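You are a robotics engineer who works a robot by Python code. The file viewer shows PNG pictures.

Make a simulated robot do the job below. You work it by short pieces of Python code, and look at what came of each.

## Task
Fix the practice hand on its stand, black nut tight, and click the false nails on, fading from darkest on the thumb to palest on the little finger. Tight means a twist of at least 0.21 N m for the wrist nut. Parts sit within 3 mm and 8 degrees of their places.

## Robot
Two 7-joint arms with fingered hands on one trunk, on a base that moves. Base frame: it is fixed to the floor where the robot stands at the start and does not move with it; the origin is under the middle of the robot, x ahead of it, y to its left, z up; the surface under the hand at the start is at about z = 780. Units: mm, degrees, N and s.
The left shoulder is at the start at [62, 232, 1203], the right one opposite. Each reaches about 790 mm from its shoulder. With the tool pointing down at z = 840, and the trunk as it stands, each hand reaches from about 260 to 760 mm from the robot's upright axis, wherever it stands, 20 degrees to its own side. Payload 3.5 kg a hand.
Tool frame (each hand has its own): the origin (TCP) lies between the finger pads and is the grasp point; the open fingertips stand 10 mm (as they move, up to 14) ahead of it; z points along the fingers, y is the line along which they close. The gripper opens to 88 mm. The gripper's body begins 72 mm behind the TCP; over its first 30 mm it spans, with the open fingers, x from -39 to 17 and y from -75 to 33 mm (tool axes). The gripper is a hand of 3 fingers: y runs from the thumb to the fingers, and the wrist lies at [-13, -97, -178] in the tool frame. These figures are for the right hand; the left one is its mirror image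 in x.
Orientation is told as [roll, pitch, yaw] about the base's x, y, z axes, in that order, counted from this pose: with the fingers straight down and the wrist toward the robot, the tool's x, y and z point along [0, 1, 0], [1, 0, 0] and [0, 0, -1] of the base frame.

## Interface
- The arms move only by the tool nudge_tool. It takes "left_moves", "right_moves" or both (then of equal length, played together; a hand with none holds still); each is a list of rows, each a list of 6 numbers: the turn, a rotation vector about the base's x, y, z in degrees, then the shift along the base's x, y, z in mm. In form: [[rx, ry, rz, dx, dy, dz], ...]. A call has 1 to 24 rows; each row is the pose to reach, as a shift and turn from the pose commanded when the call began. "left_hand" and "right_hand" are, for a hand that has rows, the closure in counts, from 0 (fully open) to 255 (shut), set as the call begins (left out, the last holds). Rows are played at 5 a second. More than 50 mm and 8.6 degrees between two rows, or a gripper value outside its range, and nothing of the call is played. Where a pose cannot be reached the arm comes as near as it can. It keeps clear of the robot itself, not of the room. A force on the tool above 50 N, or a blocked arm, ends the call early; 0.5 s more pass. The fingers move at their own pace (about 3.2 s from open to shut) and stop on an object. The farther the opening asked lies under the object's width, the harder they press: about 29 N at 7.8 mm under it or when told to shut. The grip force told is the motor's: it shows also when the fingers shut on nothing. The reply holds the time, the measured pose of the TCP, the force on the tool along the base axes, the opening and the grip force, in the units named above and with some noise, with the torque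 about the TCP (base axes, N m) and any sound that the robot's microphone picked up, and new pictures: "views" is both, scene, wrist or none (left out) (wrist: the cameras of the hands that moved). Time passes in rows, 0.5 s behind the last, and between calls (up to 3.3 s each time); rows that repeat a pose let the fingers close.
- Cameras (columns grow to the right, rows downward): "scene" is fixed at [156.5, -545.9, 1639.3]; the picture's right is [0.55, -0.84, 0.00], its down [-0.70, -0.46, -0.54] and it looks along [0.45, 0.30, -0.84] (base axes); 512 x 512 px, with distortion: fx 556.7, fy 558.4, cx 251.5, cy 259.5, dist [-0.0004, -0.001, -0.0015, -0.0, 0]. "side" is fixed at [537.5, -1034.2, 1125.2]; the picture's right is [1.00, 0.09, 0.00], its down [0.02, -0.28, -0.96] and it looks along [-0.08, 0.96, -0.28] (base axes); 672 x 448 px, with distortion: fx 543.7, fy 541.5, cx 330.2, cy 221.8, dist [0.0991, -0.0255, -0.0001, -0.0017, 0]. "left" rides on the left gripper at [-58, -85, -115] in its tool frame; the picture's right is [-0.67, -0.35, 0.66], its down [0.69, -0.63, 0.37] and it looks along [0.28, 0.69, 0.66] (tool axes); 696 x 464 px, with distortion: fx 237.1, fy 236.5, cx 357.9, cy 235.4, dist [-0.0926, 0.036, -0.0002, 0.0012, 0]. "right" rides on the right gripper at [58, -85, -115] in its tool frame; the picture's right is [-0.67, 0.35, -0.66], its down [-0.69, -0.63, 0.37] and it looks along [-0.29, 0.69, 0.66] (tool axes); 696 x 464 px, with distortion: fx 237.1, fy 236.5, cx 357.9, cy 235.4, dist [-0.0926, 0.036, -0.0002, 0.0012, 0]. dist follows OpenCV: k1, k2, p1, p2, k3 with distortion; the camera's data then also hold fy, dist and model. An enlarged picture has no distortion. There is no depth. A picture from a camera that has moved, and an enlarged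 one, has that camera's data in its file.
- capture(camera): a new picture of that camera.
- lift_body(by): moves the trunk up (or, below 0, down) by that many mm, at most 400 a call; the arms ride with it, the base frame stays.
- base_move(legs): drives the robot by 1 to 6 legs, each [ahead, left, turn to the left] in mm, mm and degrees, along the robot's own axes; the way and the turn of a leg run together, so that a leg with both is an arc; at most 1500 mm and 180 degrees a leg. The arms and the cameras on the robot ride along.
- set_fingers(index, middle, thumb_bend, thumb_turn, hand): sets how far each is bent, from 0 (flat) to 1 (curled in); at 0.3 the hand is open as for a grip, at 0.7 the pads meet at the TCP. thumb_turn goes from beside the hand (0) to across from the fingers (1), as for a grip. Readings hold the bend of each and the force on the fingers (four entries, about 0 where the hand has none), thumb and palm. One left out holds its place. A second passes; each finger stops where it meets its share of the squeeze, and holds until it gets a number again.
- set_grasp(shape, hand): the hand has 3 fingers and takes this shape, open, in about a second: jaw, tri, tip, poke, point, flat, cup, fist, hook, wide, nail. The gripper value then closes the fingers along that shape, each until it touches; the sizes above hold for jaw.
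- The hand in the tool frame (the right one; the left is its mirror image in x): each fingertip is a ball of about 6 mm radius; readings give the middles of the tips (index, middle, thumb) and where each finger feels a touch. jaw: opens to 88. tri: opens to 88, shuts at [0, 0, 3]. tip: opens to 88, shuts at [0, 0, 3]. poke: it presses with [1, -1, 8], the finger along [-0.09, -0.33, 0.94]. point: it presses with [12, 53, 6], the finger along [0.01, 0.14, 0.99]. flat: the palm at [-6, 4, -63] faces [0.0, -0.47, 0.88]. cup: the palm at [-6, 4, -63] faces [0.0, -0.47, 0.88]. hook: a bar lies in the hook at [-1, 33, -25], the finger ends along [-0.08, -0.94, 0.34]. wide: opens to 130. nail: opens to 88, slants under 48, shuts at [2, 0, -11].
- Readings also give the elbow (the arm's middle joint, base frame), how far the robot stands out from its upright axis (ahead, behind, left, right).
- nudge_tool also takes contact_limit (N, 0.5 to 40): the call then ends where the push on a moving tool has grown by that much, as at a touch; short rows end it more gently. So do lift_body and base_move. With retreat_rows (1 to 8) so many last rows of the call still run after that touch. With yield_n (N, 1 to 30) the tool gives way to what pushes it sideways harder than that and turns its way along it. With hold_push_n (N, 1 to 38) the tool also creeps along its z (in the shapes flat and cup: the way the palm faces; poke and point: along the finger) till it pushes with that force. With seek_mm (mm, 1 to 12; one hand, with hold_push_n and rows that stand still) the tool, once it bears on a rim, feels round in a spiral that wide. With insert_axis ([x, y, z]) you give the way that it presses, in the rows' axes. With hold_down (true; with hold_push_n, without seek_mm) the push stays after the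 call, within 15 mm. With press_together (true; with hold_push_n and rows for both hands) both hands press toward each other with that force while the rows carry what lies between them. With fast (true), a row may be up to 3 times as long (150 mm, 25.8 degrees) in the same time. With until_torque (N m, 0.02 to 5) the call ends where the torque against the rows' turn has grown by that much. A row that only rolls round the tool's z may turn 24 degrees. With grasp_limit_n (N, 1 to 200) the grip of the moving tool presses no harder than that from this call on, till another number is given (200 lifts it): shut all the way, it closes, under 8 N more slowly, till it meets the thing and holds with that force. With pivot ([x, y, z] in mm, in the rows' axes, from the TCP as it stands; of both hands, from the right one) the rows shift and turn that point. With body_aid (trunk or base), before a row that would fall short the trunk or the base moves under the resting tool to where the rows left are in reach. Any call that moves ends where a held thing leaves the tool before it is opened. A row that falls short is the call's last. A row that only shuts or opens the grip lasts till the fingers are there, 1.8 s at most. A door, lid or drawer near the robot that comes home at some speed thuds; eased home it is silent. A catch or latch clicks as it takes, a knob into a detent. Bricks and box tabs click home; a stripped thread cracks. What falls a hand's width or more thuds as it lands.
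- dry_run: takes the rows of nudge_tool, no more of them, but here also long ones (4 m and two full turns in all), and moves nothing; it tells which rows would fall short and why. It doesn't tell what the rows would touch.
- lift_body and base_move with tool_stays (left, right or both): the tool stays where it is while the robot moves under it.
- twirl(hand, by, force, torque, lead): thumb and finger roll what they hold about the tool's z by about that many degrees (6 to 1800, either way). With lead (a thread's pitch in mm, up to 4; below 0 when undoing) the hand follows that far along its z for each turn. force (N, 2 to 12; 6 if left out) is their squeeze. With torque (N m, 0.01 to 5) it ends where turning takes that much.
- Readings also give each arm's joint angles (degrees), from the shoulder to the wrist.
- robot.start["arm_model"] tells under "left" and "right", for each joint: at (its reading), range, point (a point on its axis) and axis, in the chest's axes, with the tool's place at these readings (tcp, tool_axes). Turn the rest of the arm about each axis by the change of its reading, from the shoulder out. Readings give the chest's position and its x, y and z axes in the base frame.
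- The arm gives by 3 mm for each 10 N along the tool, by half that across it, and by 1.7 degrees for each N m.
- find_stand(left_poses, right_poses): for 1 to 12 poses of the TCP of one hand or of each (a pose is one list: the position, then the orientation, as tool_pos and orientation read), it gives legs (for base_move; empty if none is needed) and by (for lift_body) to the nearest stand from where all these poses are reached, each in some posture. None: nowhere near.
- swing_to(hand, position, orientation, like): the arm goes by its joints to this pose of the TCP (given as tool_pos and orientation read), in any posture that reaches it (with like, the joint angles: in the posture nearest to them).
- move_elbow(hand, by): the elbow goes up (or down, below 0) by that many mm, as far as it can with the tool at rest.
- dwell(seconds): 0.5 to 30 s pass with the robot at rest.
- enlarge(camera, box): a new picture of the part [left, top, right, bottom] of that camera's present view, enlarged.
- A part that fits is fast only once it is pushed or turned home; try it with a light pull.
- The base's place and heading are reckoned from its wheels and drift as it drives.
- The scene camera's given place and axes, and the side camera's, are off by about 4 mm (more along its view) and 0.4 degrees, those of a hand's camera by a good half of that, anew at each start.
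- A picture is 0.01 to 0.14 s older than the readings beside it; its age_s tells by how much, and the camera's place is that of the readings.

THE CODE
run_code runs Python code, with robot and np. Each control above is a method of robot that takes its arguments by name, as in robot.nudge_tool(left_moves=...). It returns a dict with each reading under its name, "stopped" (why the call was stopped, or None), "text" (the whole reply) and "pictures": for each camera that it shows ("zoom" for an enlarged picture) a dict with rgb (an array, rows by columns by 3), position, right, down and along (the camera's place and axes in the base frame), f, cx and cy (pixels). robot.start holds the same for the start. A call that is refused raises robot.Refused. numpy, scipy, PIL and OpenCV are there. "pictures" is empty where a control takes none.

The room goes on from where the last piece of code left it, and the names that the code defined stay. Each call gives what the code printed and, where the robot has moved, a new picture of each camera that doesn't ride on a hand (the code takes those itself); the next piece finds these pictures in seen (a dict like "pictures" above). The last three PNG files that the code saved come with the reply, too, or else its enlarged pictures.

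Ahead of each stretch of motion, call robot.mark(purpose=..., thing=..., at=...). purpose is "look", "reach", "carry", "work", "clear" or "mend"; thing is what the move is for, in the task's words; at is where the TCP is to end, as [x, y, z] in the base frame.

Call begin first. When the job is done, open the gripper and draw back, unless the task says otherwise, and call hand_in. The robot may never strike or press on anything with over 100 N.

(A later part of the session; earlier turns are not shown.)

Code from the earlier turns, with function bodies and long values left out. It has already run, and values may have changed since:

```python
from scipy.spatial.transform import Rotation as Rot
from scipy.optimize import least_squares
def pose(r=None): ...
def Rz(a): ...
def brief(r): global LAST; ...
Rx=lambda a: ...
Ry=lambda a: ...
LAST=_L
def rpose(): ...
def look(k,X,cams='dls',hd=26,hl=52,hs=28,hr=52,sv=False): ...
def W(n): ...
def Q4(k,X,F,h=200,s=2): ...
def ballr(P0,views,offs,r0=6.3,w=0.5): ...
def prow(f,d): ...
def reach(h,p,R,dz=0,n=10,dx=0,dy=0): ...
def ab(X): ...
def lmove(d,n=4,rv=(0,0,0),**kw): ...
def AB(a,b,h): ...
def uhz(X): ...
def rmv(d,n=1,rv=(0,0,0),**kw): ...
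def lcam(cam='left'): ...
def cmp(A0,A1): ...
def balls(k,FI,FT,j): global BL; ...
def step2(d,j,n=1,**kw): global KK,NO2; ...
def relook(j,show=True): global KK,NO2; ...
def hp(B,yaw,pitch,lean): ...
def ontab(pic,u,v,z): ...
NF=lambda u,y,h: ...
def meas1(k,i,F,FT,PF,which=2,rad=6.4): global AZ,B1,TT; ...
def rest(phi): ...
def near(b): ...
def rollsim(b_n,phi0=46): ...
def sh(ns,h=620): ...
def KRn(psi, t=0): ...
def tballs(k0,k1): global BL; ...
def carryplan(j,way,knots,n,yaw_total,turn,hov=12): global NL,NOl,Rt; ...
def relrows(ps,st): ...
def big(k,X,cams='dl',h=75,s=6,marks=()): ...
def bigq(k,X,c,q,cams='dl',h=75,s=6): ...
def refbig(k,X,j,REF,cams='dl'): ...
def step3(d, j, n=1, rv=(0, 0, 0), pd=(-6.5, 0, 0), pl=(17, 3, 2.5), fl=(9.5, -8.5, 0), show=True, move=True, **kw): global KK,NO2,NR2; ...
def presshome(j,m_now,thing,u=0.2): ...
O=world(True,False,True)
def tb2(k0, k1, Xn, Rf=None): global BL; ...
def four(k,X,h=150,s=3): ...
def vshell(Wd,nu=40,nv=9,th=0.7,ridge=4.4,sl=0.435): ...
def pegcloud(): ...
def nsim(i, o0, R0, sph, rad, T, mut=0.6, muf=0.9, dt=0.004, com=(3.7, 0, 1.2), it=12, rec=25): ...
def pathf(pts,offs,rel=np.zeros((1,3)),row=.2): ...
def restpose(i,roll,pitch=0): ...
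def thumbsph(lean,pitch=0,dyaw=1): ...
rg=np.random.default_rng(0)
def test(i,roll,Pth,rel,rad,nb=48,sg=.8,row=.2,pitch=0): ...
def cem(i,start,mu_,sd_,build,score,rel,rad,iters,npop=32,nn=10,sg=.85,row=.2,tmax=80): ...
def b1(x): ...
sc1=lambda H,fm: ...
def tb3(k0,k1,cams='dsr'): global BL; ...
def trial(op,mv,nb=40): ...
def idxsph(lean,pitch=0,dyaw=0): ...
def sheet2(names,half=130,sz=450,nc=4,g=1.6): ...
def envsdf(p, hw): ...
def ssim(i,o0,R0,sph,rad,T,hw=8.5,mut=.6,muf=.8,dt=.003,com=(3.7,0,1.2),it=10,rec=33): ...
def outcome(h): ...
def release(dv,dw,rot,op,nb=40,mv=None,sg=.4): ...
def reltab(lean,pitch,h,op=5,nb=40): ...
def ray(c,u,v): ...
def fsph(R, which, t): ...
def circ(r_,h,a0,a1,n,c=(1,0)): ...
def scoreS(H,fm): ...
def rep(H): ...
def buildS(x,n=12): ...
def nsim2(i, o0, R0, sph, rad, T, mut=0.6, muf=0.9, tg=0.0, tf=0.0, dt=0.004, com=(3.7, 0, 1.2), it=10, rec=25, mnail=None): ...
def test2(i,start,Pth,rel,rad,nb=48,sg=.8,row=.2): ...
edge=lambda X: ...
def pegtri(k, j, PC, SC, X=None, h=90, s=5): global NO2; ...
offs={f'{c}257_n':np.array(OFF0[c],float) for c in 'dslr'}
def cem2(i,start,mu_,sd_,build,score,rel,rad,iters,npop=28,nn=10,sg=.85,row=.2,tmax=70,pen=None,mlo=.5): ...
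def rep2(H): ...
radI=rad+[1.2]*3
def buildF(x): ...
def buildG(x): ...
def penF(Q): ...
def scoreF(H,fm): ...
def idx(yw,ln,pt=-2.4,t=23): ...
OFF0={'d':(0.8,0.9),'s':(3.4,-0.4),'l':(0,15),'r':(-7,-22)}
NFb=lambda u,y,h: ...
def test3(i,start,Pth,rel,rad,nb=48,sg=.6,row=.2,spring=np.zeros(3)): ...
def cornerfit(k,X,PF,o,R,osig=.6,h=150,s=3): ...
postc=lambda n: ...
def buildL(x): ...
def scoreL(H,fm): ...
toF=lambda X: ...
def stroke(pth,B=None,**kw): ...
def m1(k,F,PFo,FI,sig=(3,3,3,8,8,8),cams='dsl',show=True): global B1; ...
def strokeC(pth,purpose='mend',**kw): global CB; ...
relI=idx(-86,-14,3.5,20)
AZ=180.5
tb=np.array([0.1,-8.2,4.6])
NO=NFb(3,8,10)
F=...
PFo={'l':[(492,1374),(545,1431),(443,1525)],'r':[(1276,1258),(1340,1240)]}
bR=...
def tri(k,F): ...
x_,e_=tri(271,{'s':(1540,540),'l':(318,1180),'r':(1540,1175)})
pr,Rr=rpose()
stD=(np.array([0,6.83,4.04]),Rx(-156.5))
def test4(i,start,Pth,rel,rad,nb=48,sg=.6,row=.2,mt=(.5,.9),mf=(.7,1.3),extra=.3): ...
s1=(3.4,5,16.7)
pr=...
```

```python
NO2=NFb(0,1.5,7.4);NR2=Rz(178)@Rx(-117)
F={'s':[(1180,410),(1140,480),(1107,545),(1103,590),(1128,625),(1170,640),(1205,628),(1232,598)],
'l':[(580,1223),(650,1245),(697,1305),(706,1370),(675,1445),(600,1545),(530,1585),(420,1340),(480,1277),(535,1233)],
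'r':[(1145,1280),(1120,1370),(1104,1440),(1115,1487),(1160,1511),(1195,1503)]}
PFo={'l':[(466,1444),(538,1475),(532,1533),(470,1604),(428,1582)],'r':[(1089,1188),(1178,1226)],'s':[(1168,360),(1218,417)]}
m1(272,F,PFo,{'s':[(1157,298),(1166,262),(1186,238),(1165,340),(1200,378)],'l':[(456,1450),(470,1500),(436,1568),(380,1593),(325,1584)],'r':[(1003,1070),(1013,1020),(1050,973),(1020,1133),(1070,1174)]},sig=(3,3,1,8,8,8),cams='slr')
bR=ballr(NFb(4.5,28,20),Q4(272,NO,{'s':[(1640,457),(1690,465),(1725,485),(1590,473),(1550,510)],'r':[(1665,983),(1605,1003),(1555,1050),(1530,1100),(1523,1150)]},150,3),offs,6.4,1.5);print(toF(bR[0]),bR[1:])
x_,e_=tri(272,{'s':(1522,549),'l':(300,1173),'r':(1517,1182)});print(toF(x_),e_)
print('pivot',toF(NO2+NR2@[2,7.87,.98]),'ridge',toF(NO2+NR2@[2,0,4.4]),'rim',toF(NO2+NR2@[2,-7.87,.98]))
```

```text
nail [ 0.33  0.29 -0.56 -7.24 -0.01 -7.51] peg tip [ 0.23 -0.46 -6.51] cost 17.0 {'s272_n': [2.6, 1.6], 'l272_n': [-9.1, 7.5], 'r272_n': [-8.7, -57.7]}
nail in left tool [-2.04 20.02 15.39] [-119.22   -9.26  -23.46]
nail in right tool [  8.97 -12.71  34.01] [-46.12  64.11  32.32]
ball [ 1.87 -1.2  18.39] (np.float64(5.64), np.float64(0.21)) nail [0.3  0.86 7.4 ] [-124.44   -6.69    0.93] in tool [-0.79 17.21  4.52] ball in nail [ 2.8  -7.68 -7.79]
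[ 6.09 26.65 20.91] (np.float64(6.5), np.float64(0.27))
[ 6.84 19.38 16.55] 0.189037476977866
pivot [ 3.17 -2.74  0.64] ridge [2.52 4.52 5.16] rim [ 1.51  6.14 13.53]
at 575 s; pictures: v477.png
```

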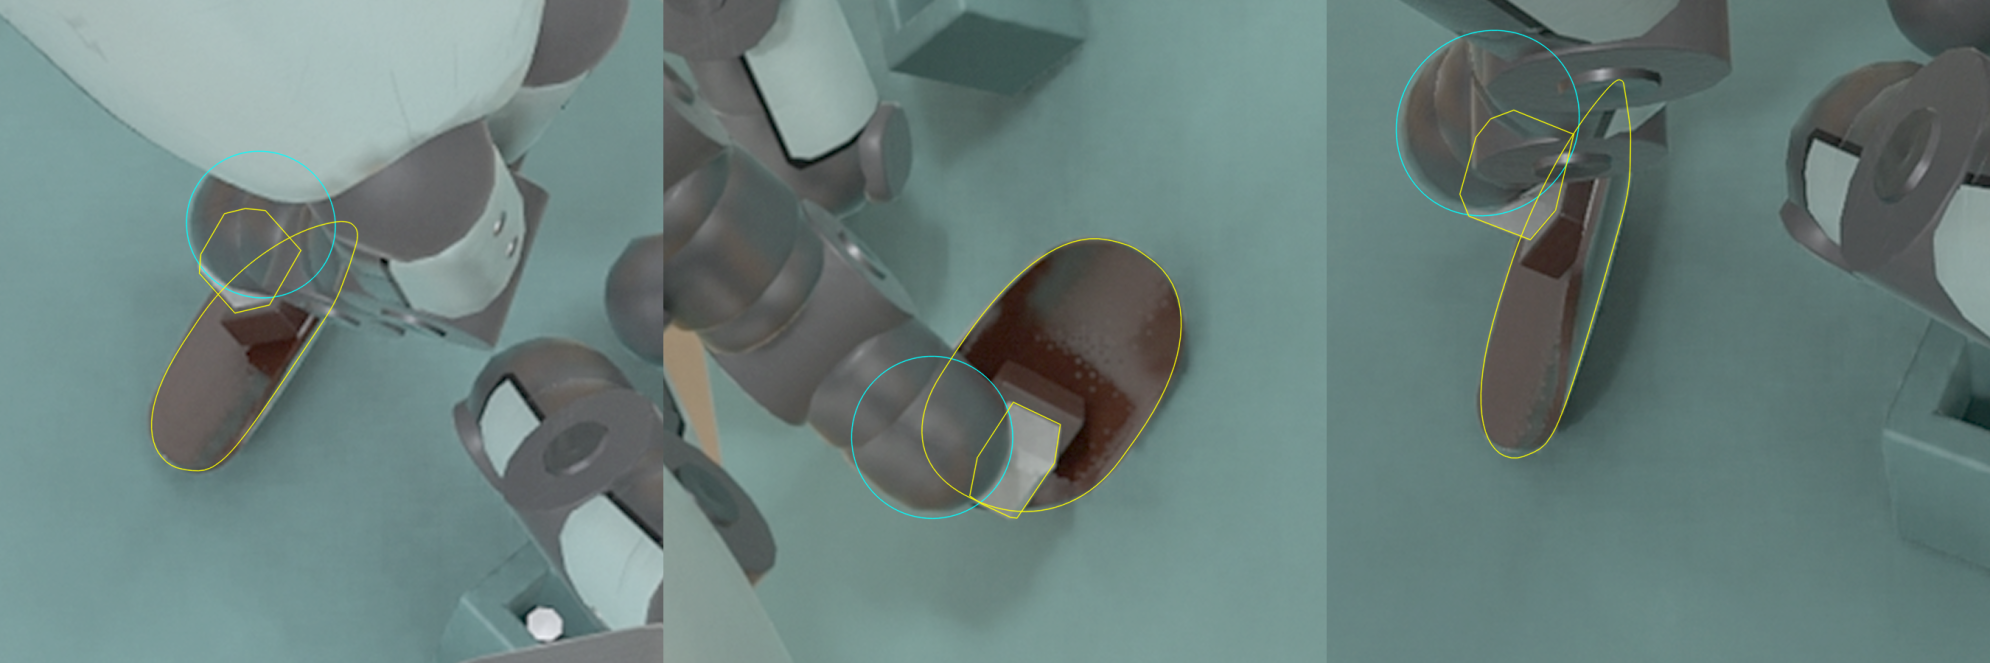

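```python
def both(Lp,Rp,purpose='mend',**kw):
    k_={}
    if Lp: k_['left_moves']=[np.r_[0,0,0,Rz(AZ)@np.array(q,float)].round(3).tolist() for q in Lp]
    if Rp: k_['right_moves']=[np.r_[0,0,0,Rz(AZ)@np.array(q,float)].round(3).tolist() for q in Rp]
    robot.mark(purpose=purpose,thing='brown false nail',at=((rpose()[0]+Rz(AZ)@np.array(Rp[-1])) if Rp else (pose(LAST)[0]+Rz(AZ)@np.array(Lp[-1]))).round().tolist())
    r=robot.nudge_tool(**k_,**kw);brief(r);print([l for l in r['text'].split('\n') if l.startswith(('right_tool','right_finger f','right_touch','chest pos'))]);return r
both(None,[(-1.2,-4,-1.5),(-2.3,-8,-4.5),(-2.8,-10.7,-6),(-2.9,-11.8,-6.2)])
look(273,NO,'dlsr',hd=34);four(273,NO)
```

```text
t: 576.2 | tool_pos: [609.5, -462.6, 810.5] | orientation: [14.1, 3.5, -85.9] | wrist_force: [0.0, -0.2, 0.3] | ft_torque: [-0.04, 0.0, 0.0] | finger_gap: 25.3 | gripper_force: 0.0 | finger forces: [1.7, 0.0, 0.0, 0.0, 0.1, 0.0] | fingertips: [[-0.3, 18.0, 4.0], [7.2, -2.9, -40.7], [0.1, -19.0, 1.5]] | touch: [[-1.8, 20.6, 9.4], -, -] | joint angles: [54.2, 10.1, -40.1, 48.7, 67.9, -57.8, -30.5] | right joints allow a turn about the tool's z of: [0.0, 0.0]
['right_tool_pos: [621.3, -501.2, 801.6]', 'right_finger forces: [0.1, 0.1, 0.1, 0.0, 0.1, 0.1]', 'chest position: [31.4, -319.6, 1223.4]']
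at 576 s; pictures: scene, side, v478.png
```

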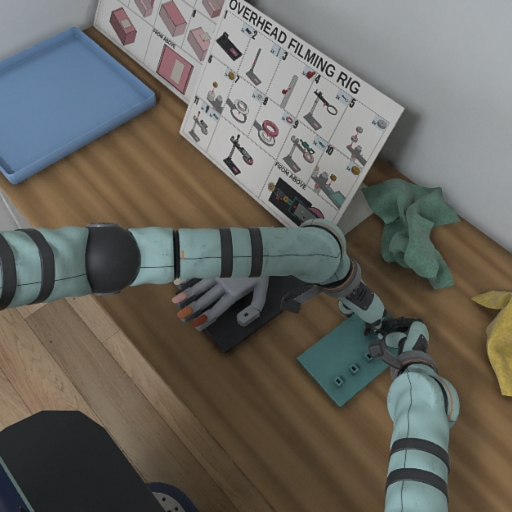

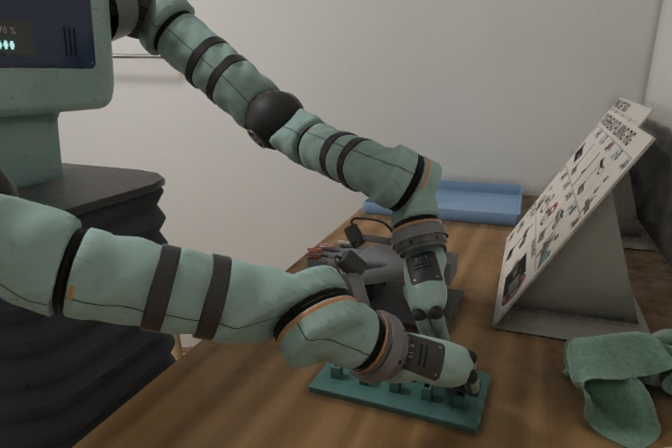

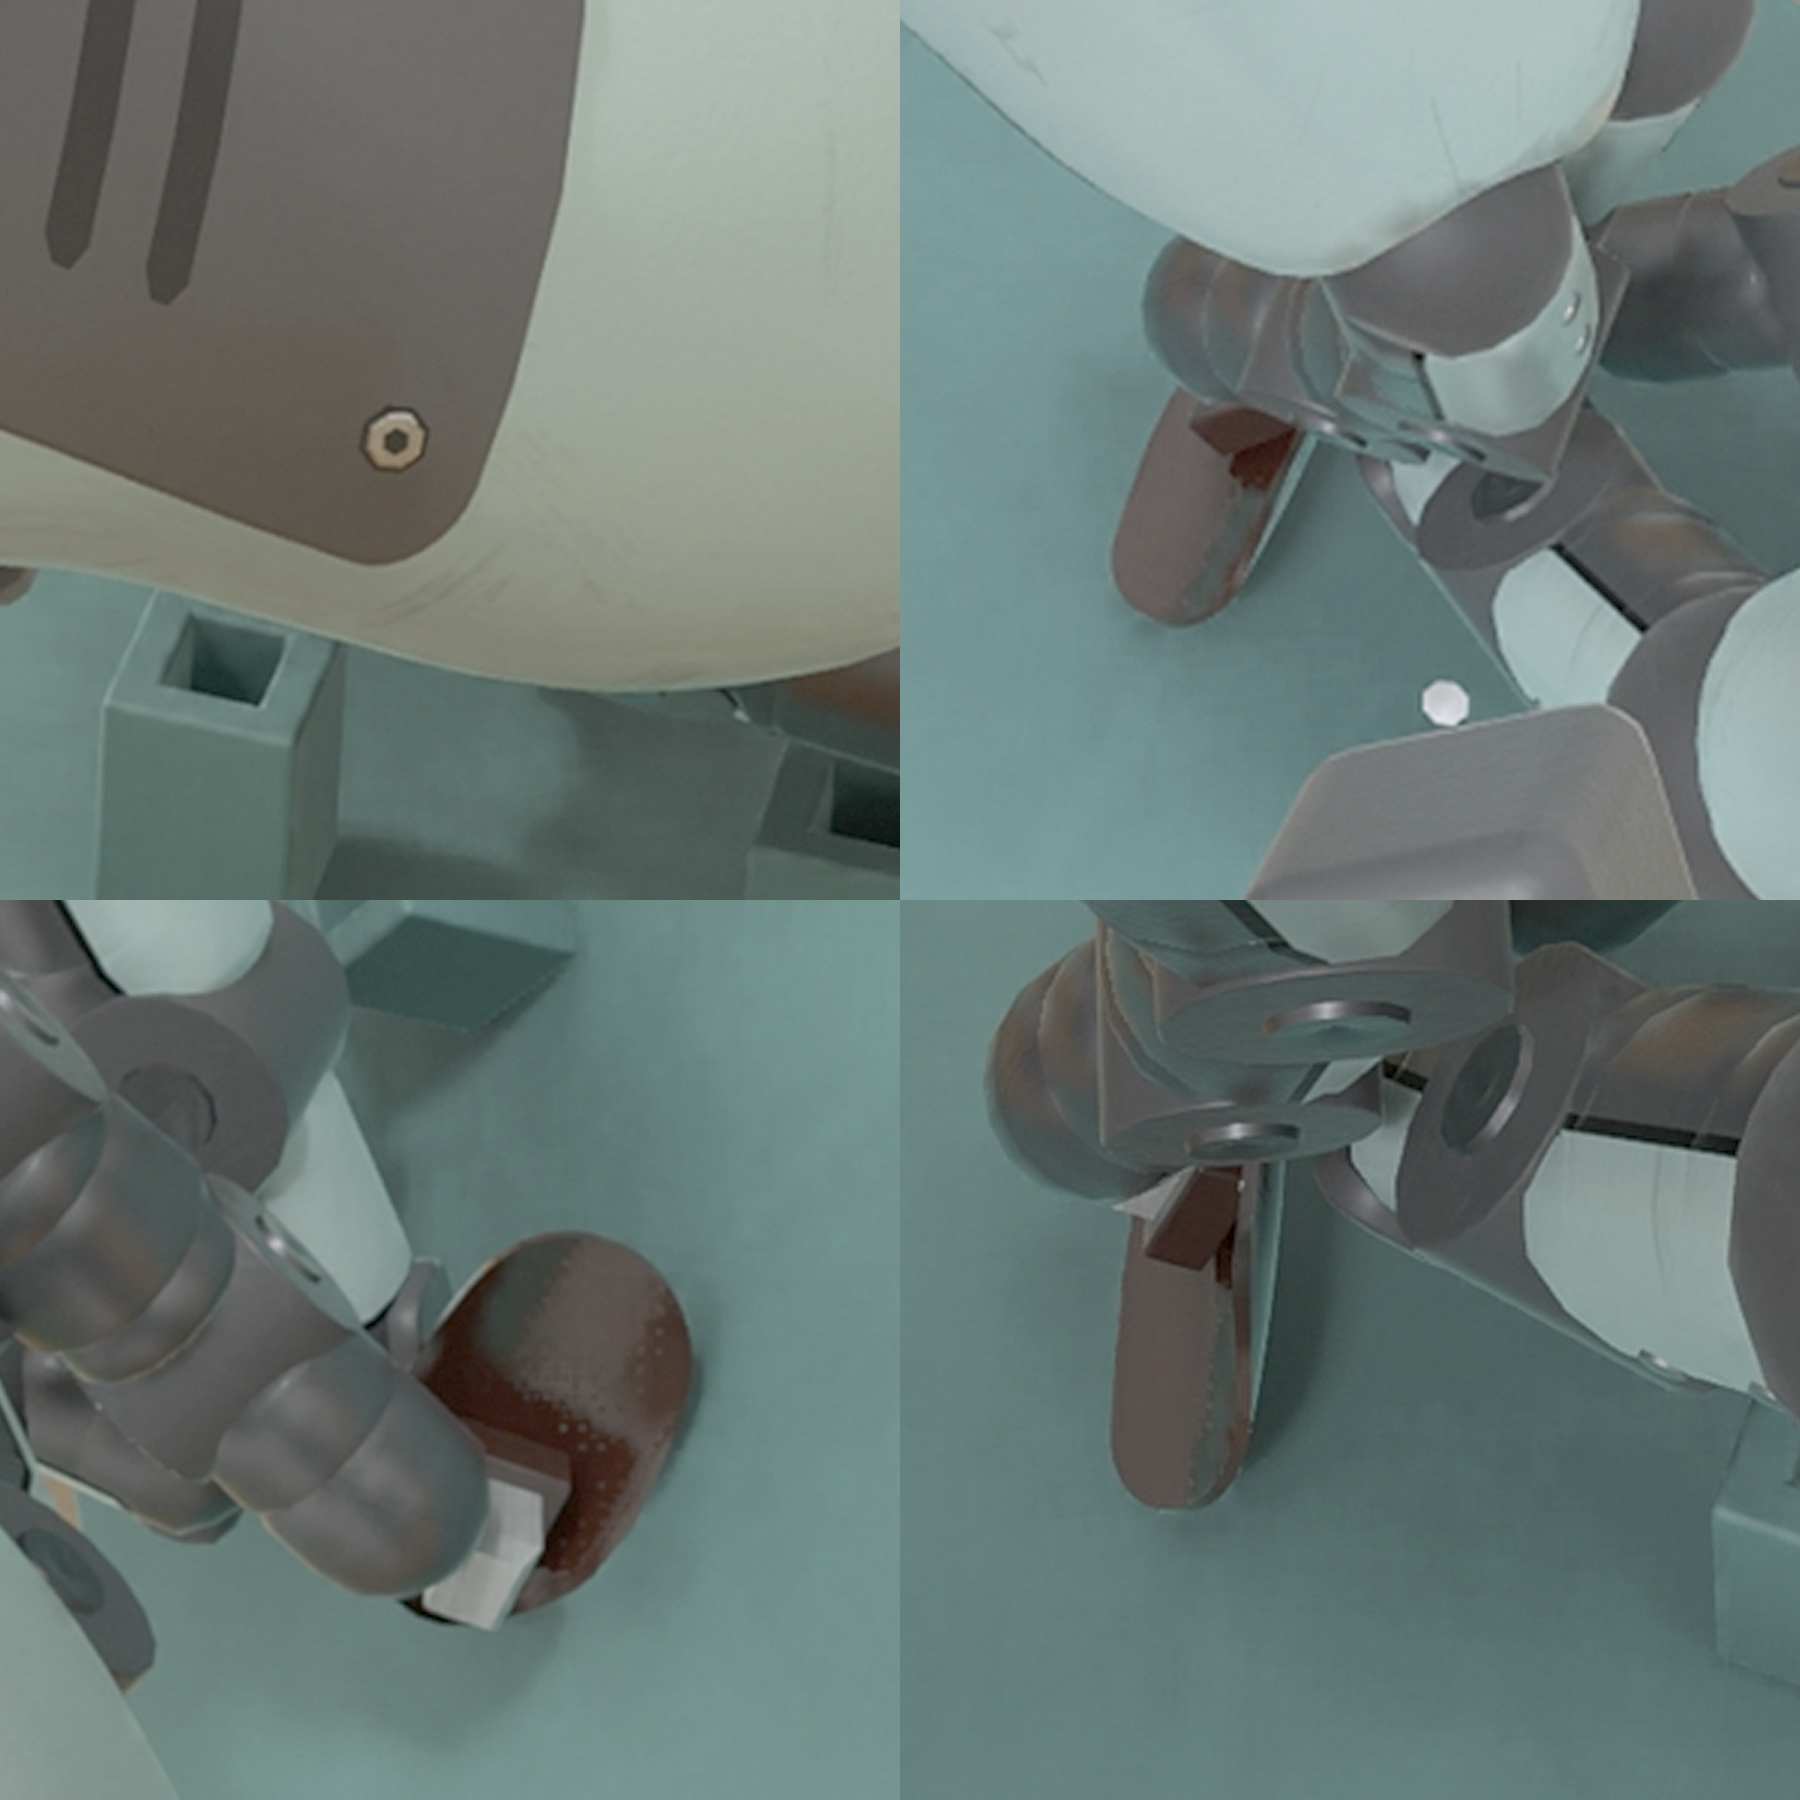

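```python
NO2=NFb(0.3,-.5,7.7);NR2=Rz(174)@Ry(-6)@Rx(-117)
F={'s':[(1172,400),(1140,470),(1114,535),(1113,578),(1137,612),(1178,628),(1213,617),(1240,588)],
'l':[(570,1232),(635,1252),(681,1310),(691,1372),(665,1460),(605,1565),(530,1610),(450,1307),(480,1272),(525,1242)],
'r':[(1122,1280),(1115,1370),(1111,1440),(1125,1487),(1170,1511),(1210,1500)]}
PFo={'l':[(543,1497),(541,1550),(492,1630),(424,1606)],'r':[(1148,1220),(1112,1210)]}
m1(273,F,PFo,{'s':[(1142,305),(1151,266),(1175,238),(1150,348),(1185,386)],'l':[(475,1452),(490,1500),(456,1570),(400,1596),(345,1587)],'r':[(984,1085),(995,1030),(1035,980),(1003,1150),(1055,1190)]},sig=(3,3,1,8,8,8),cams='slr')
x_,e_=tri(273,{'s':(1360,470),'r':(1313,1178)});print(toF(x_),e_,toF(rpose()[0]+rpose()[1]@tb))
print('pivot',toF(NO2+NR2@[2,7.87,.98]),'ridge',toF(NO2+NR2@[2,0,4.4]),'rim',toF(NO2+NR2@[2,-7.87,.98]))
```

```text
nail [ -1.07   1.32   0.51  -2.31  -9.64 -10.48] peg tip [-0.12  0.9  -5.4 ] cost 14.2 {'s273_n': [2.6, 2.0], 'l273_n': [-11.3, 5.2], 'r273_n': [-7.1, -58.8]}
nail in left tool [-1.26 18.65 16.66] [-116.52  -18.4   -23.91]
nail in right tool [  5.48 -13.4   20.31] [-45.71  59.13  25.93]
ball [ 2.06 -1.99 16.88] (np.float64(5.59), np.float64(0.2)) nail [-0.62 -0.54  6.19] [-122.17  -10.64    7.07] in tool [-1.2  16.41  5.77] ball in nail [ 4.42 -7.57 -6.84]
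[ 9.83  9.34 21.55] 0.17485930238581204 [-0.82 15.38 13.2 ]
pivot [ 3.06 -3.47 -0.5 ] ridge [1.3  3.45 4.26] rim [-0.42  4.54 12.59]
at 576 s; pictures: v479.png
```

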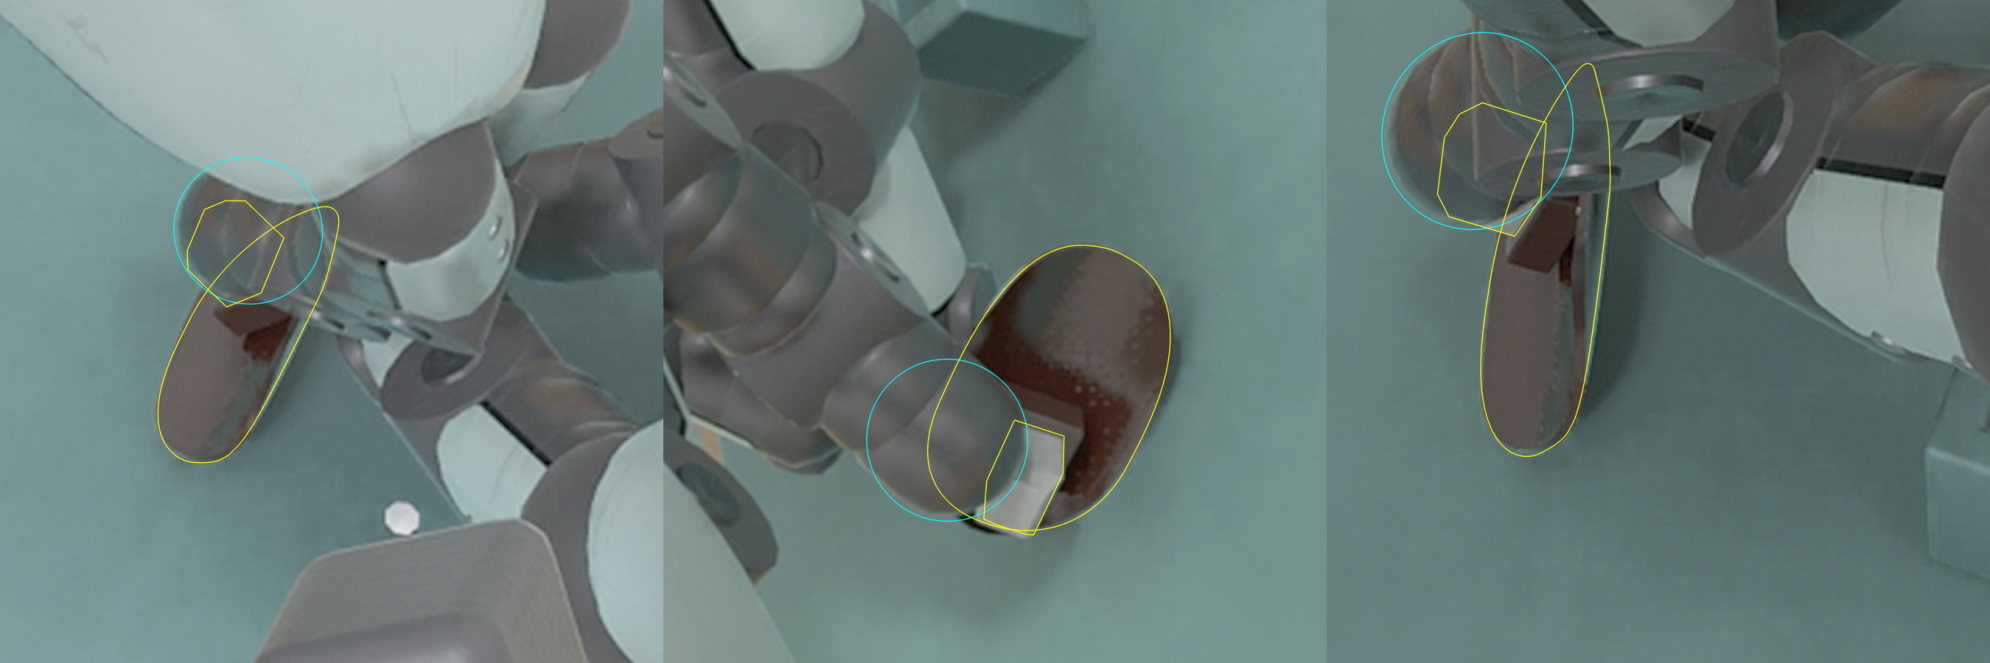

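```python
both([(0,-.8,0),(0,-2.5,.2),(0,-5.5,1.5),(0,-9,4.5),(0,-11.5,7.5),(0,-12.5,8.5)],[(1,-2,.5),(1.8,-4.2,1),(2,-5.6,1.2),(2,-7.6,1.4),(2,-10.2,1.6),(2,-12.8,1.6)])
NO=NFb(3,-10,7)
look(274,NO,'dlsr',hd=34);four(274,NO)
```

```text
t: 578.5 | tool_pos: [610.8, -449.3, 818.3] | orientation: [14.0, 3.5, -85.9] | wrist_force: [-0.3, -1.1, 0.0] | ft_torque: [0.02, -0.01, -0.01] | finger_gap: 27.0 | gripper_force: 0.0 | finger forces: [0.0, 0.0, 0.0, 0.0, 0.0, 0.1] | fingertips: [[-0.1, 18.5, 3.5], [7.2, -2.9, -40.7], [0.1, -19.0, 1.5]] | joint angles: [52.5, 12.9, -39.9, 54.1, 68.3, -60.5, -28.1] | right joints allow a turn about the tool's z of: [0.0, 0.0]
['right_tool_pos: [619.3, -487.1, 804.4]', 'right_finger forces: [0.1, 0.1, 0.1, 0.0, 0.0, 0.0]', 'chest position: [31.5, -319.5, 1223.4]']
at 578 s; pictures: scene, side, v480.png
```

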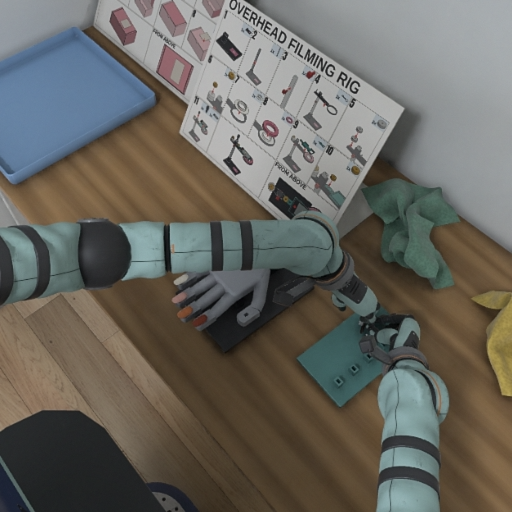

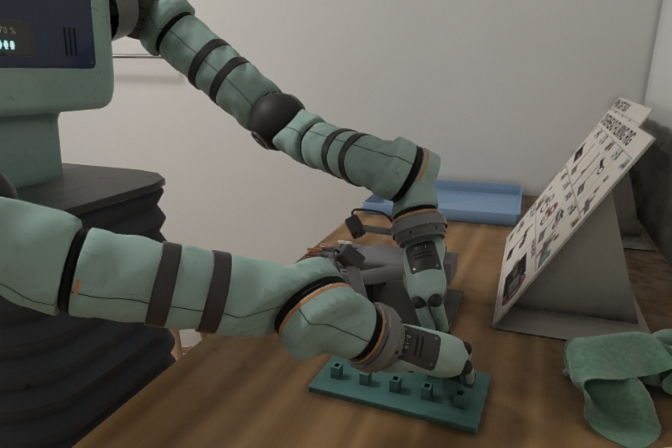

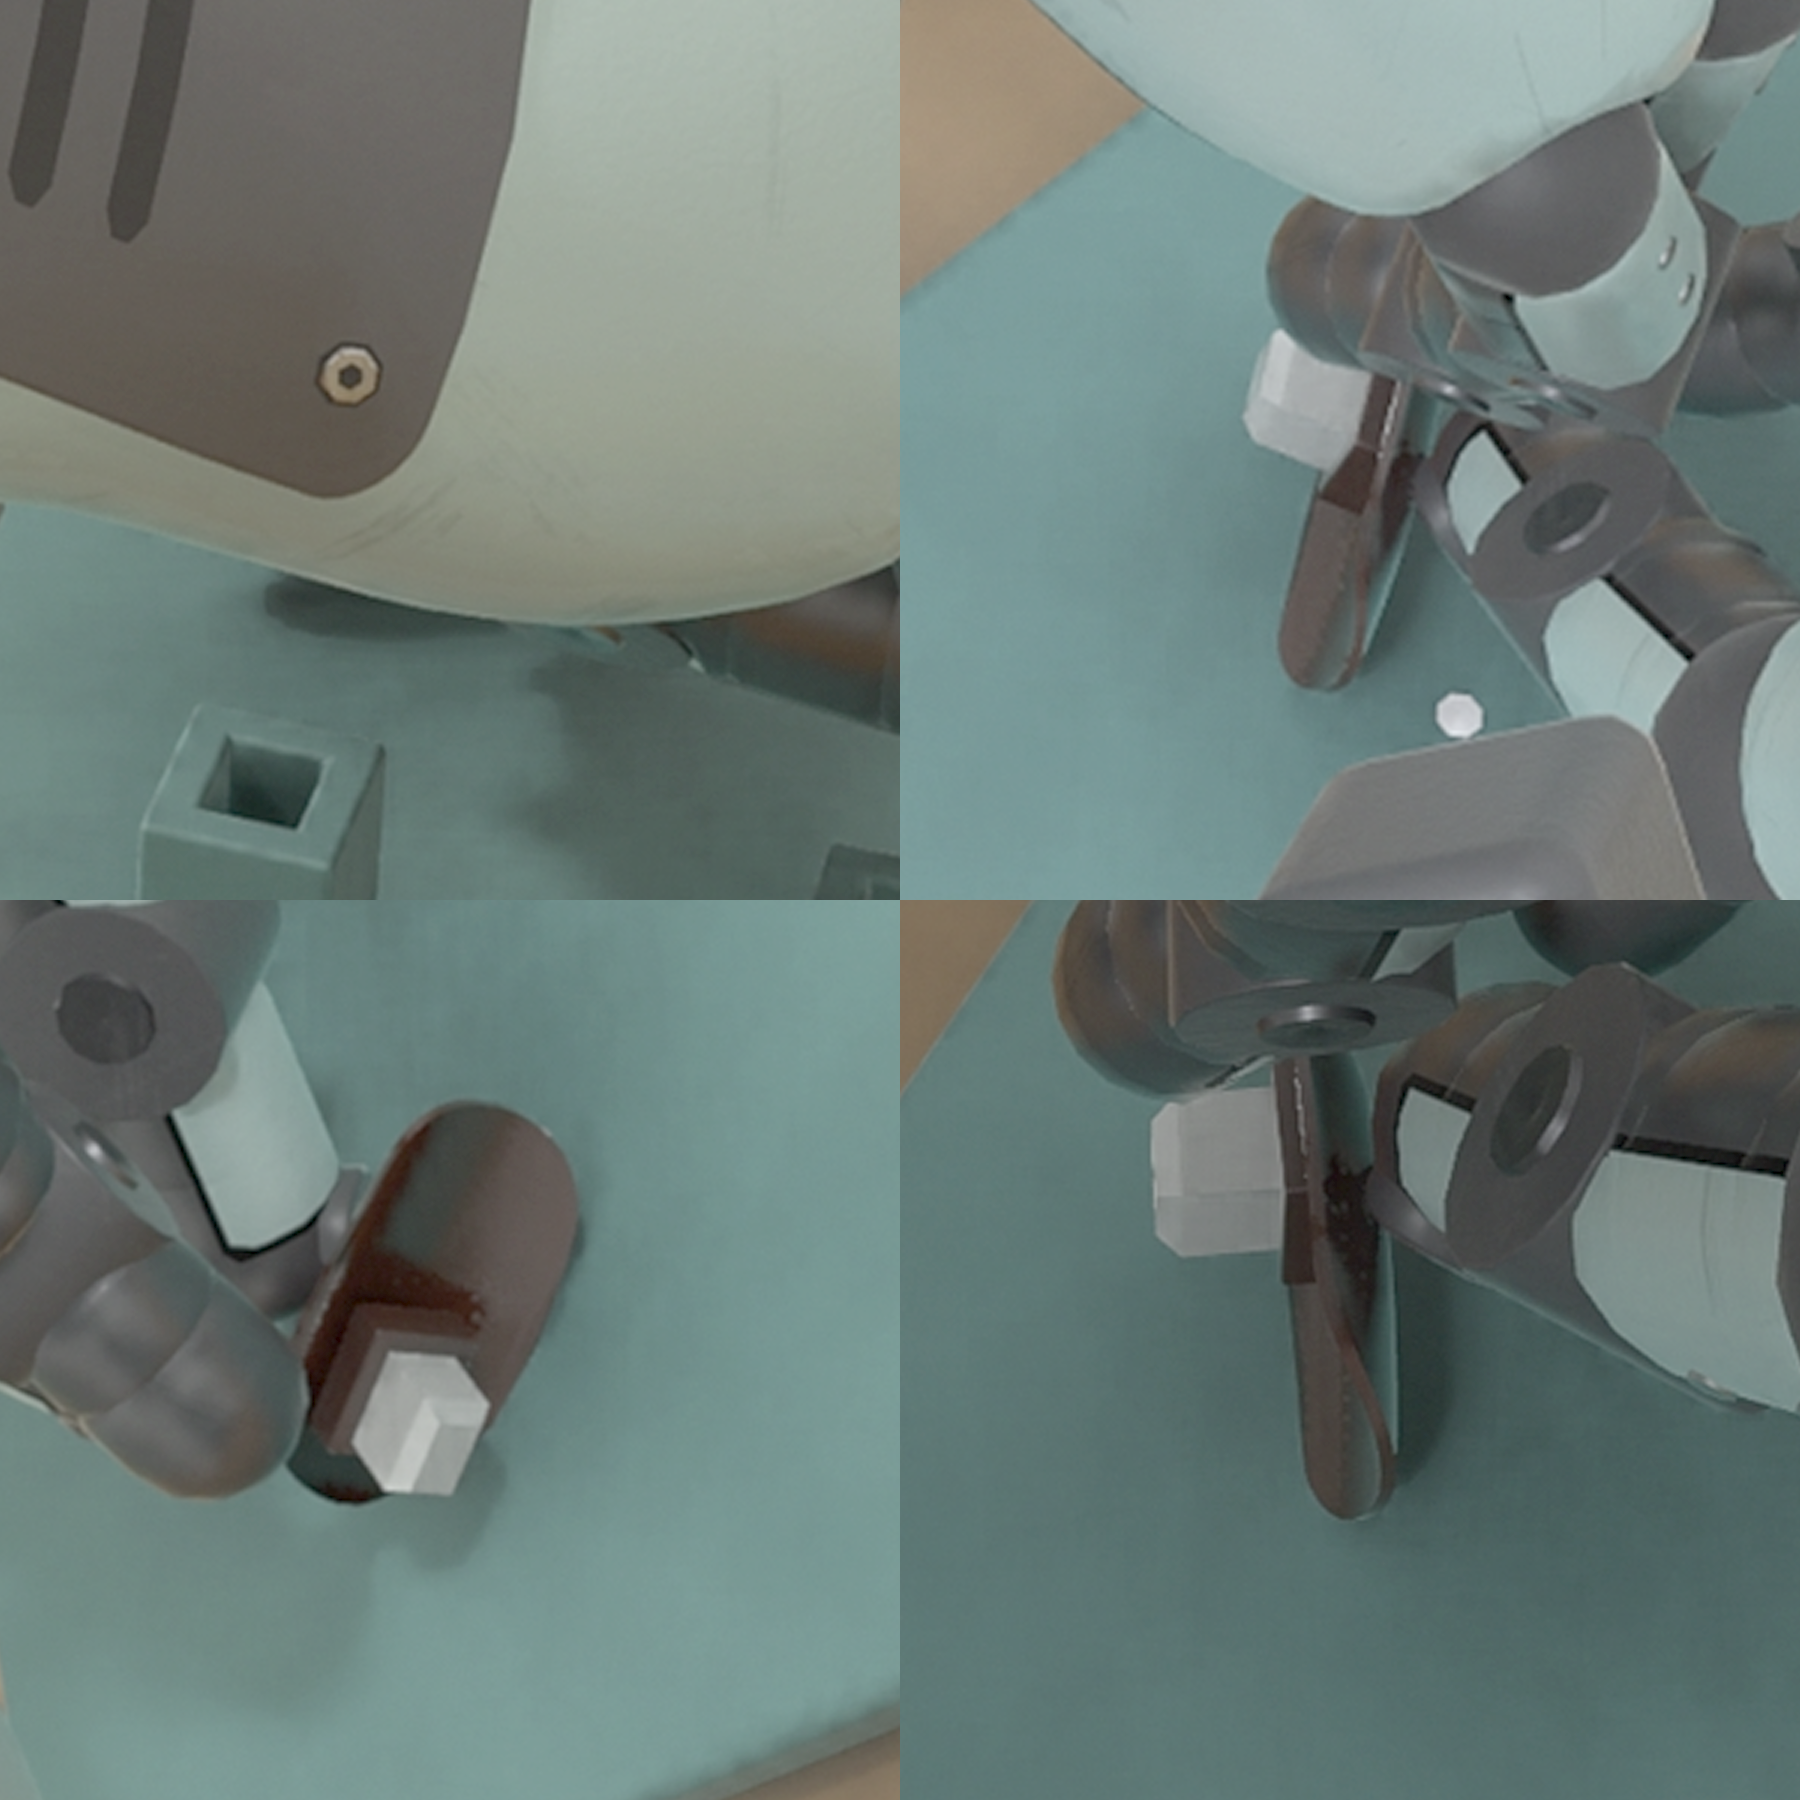

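```python
both([(0,-1.5,.7),(0,-3,1.3),(0,-4,1.6)],[(.2,-1.4,.6),(.4,-2.8,1),(.5,-4,1.2)])
look(275,NO,'dlsr',hd=34);four(275,NO)
```

```text
t: 579.4 | tool_pos: [610.4, -445.4, 819.9] | orientation: [14.1, 3.5, -85.9] | wrist_force: [-0.1, 0.2, 0.0] | ft_torque: [0.03, 0.02, 0.01] | finger_gap: 27.0 | gripper_force: 0.1 | finger forces: [0.0, 0.1, 0.1, 0.0, 0.0, 0.0] | fingertips: [[-0.1, 18.5, 3.5], [7.2, -2.9, -40.7], [0.1, -19.0, 1.5]] | joint angles: [52.0, 13.6, -39.8, 55.6, 68.3, -61.3, -27.4] | right joints allow a turn about the tool's z of: [70.0, 0.0]
['right_tool_pos: [618.0, -484.4, 804.1]', 'right_finger forces: [0.0, 0.0, 0.0, 0.0, 0.1, 0.0]', 'chest position: [31.5, -319.3, 1223.4]']
at 579 s; pictures: scene, side, v481.png
```

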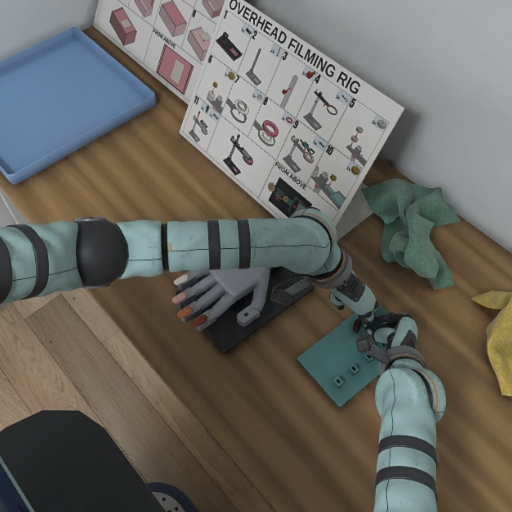

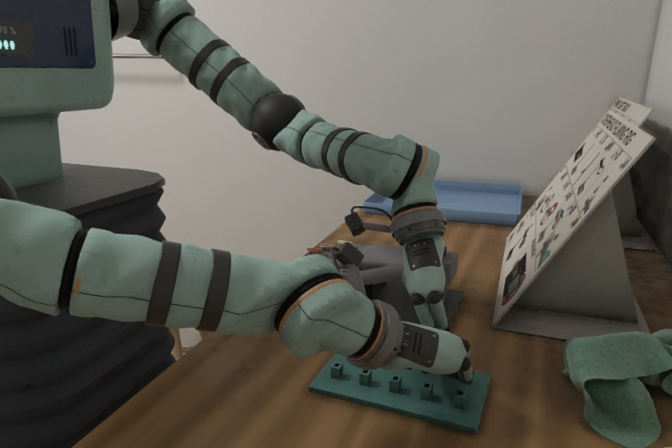

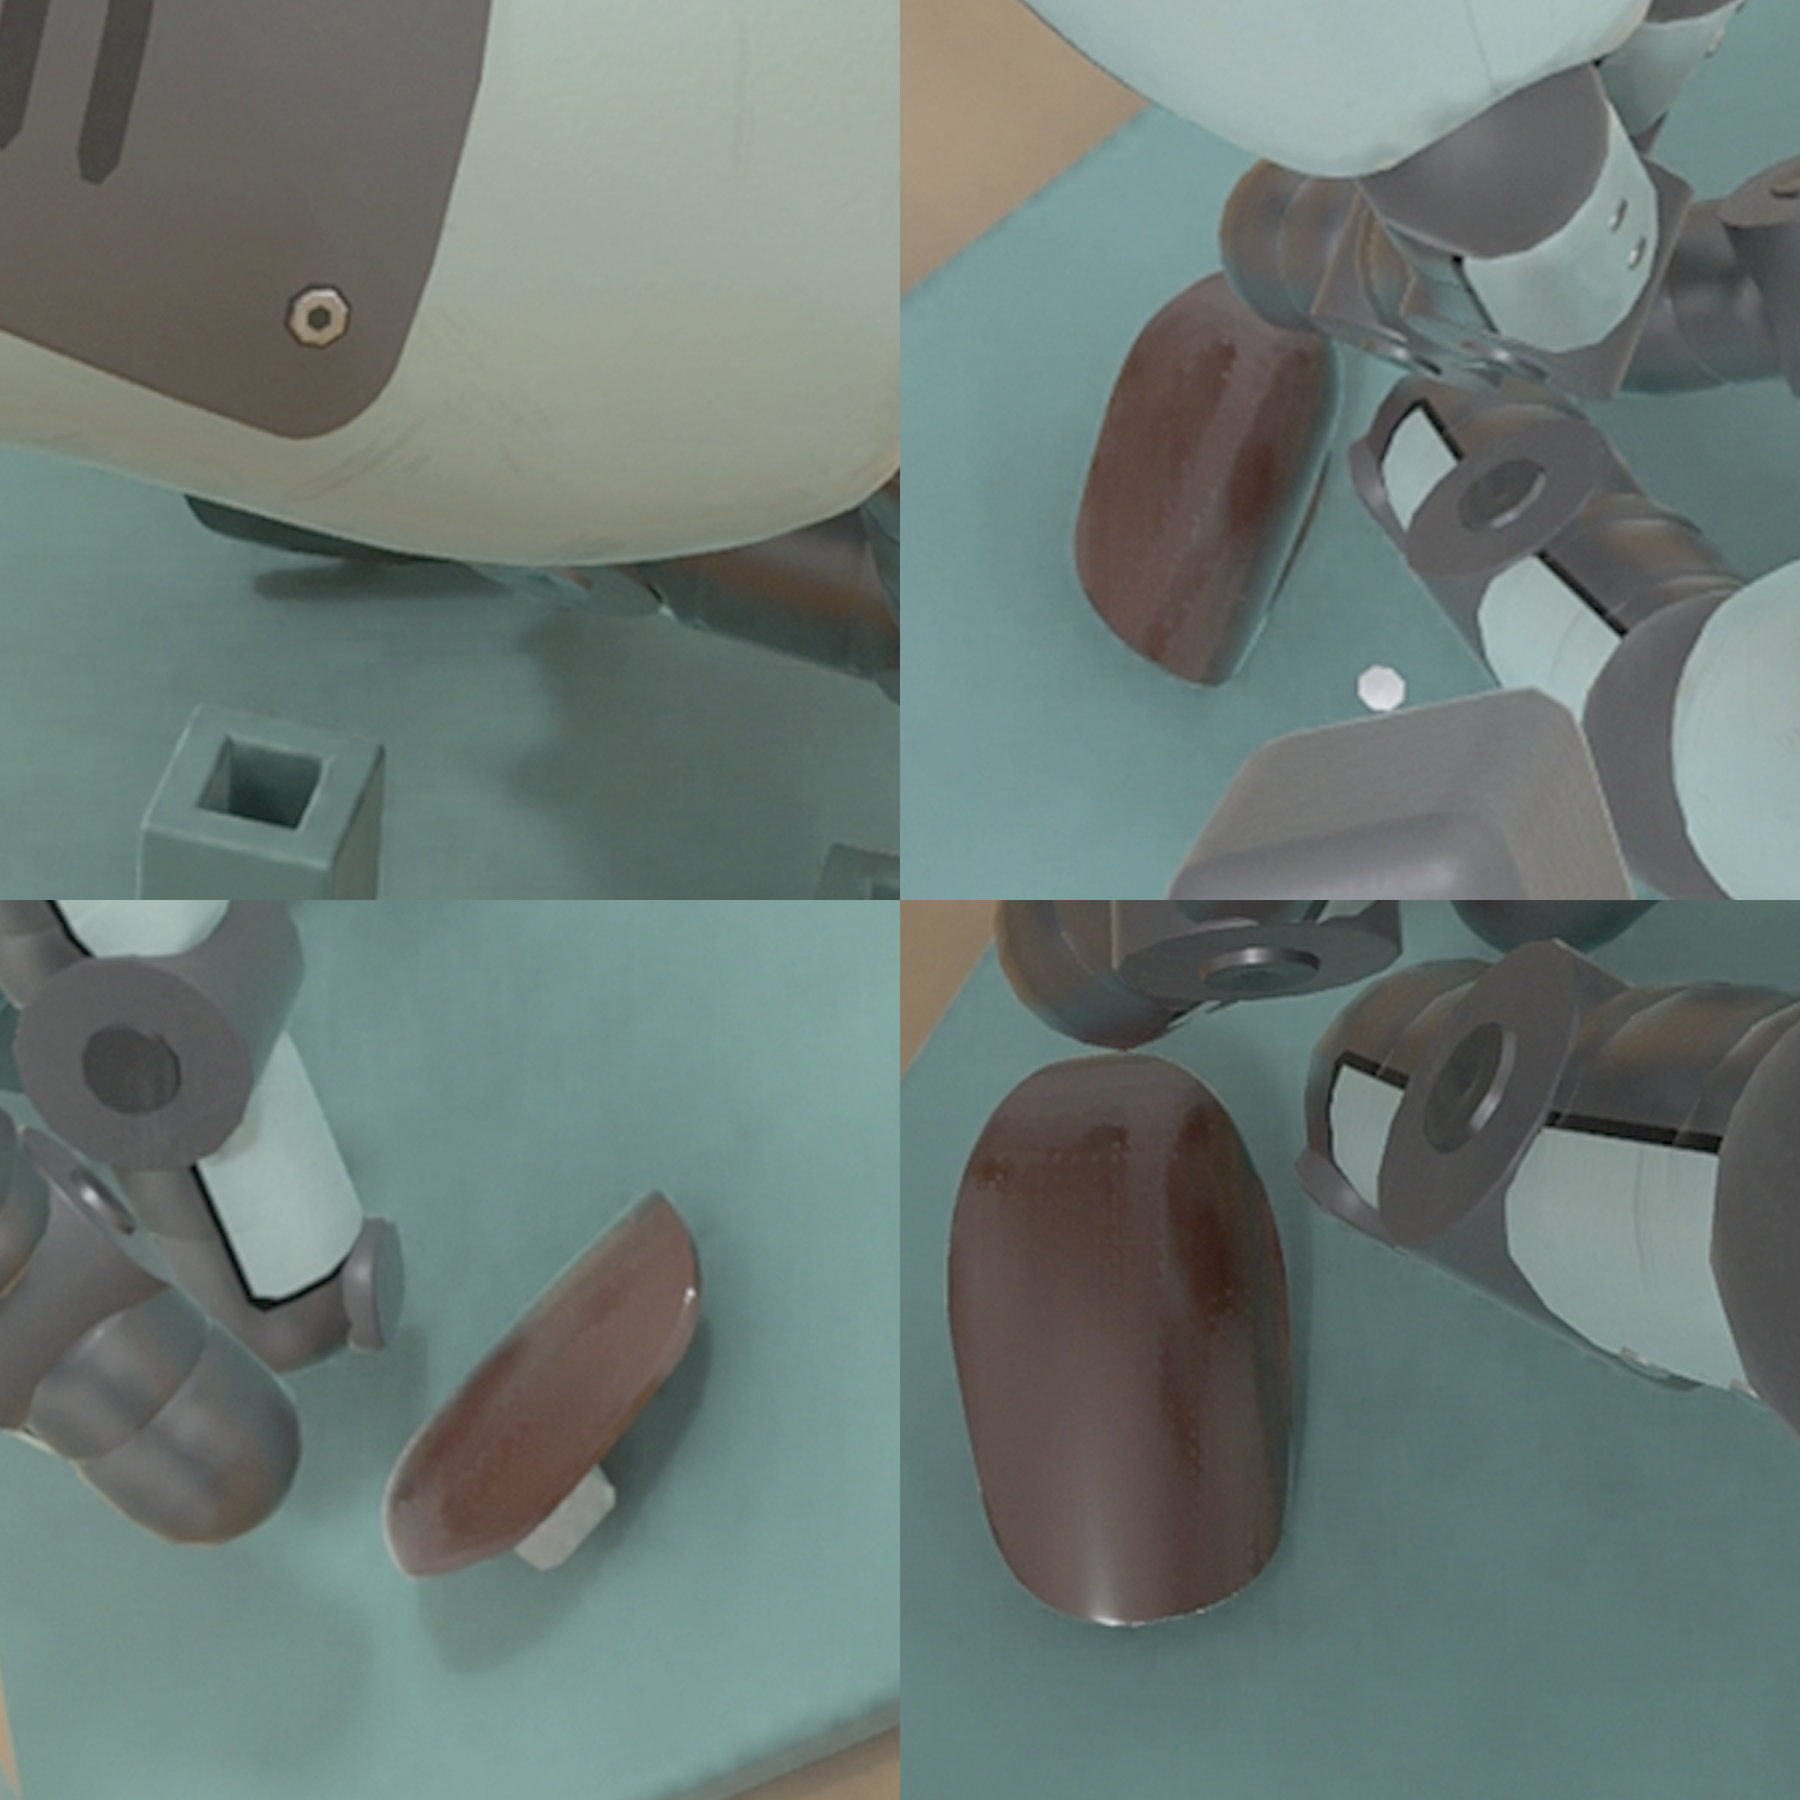

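```python
NO2=NFb(0,-14.5,4.7);NR2=Rz(189)@Rx(-43)
F={'s':[(1210,275),(1160,305),(1120,365),(1093,455),(1076,540),(1085,598),(1135,650),(1190,682),(1220,686),(1335,360)],
'l':[(658,1190),(690,1235),(701,1300),(685,1348),(640,1410),(480,1563),(420,1578),(392,1555)],
'r':[(1120,1053),(1050,1063),(990,1115),(955,1200),(949,1300),(965,1420),(995,1550),(1050,1607),(1120,1626),(1220,1606),(1280,1545),(1180,1065),(1230,1120)]}
PFo={'l':[(613,1487),(615,1505),(563,1564),(545,1569),(515,1551)]}
m1(275,F,PFo,{'s':[(1219,235),(1228,197),(1255,168),(1227,280),(1262,316)],'l':[(288,1398),(301,1445),(268,1517),(212,1545),(158,1536)],'r':[(996,935),(1012,995),(1062,1037),(1125,1048)]},sig=(3,3,.6,5,5,8),cams='slr')
print(NO2,Rot.from_matrix(NR2).as_euler('xyz',degrees=True),(NO2-O['tray'][0])@O['tray'][1])
```

```text
nail [ 4.02 -5.59 -0.25 18.68  8.56 10.93] peg tip [ 2.83 -3.87 -5.87] cost 43.8 {'s275_n': [2.7, 1.3], 'l275_n': [0.7, 13.2], 'r275_n': [-24.9, -42.6]}
nail in left tool [-9.1  17.8  23.06] [-23.17  -2.26   7.49]
nail in right tool [  5.27 -15.64  20.56] [53.53 71.36 -7.8 ]
ball [  2.72 -16.76  30.22] (np.float64(5.49), np.float64(2.12)) nail [  4.61 -18.12   8.33] [-24.89  13.7   10.6 ] in tool [-2.02 17.92  2.21] ball in nail [-6.74 -7.27 19.65]
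[ 608.81 -462.01  793.63] [ -24.89   13.7  -168.9 ] [-32.51  30.52  12.03]
at 580 s; pictures: v482.png
```

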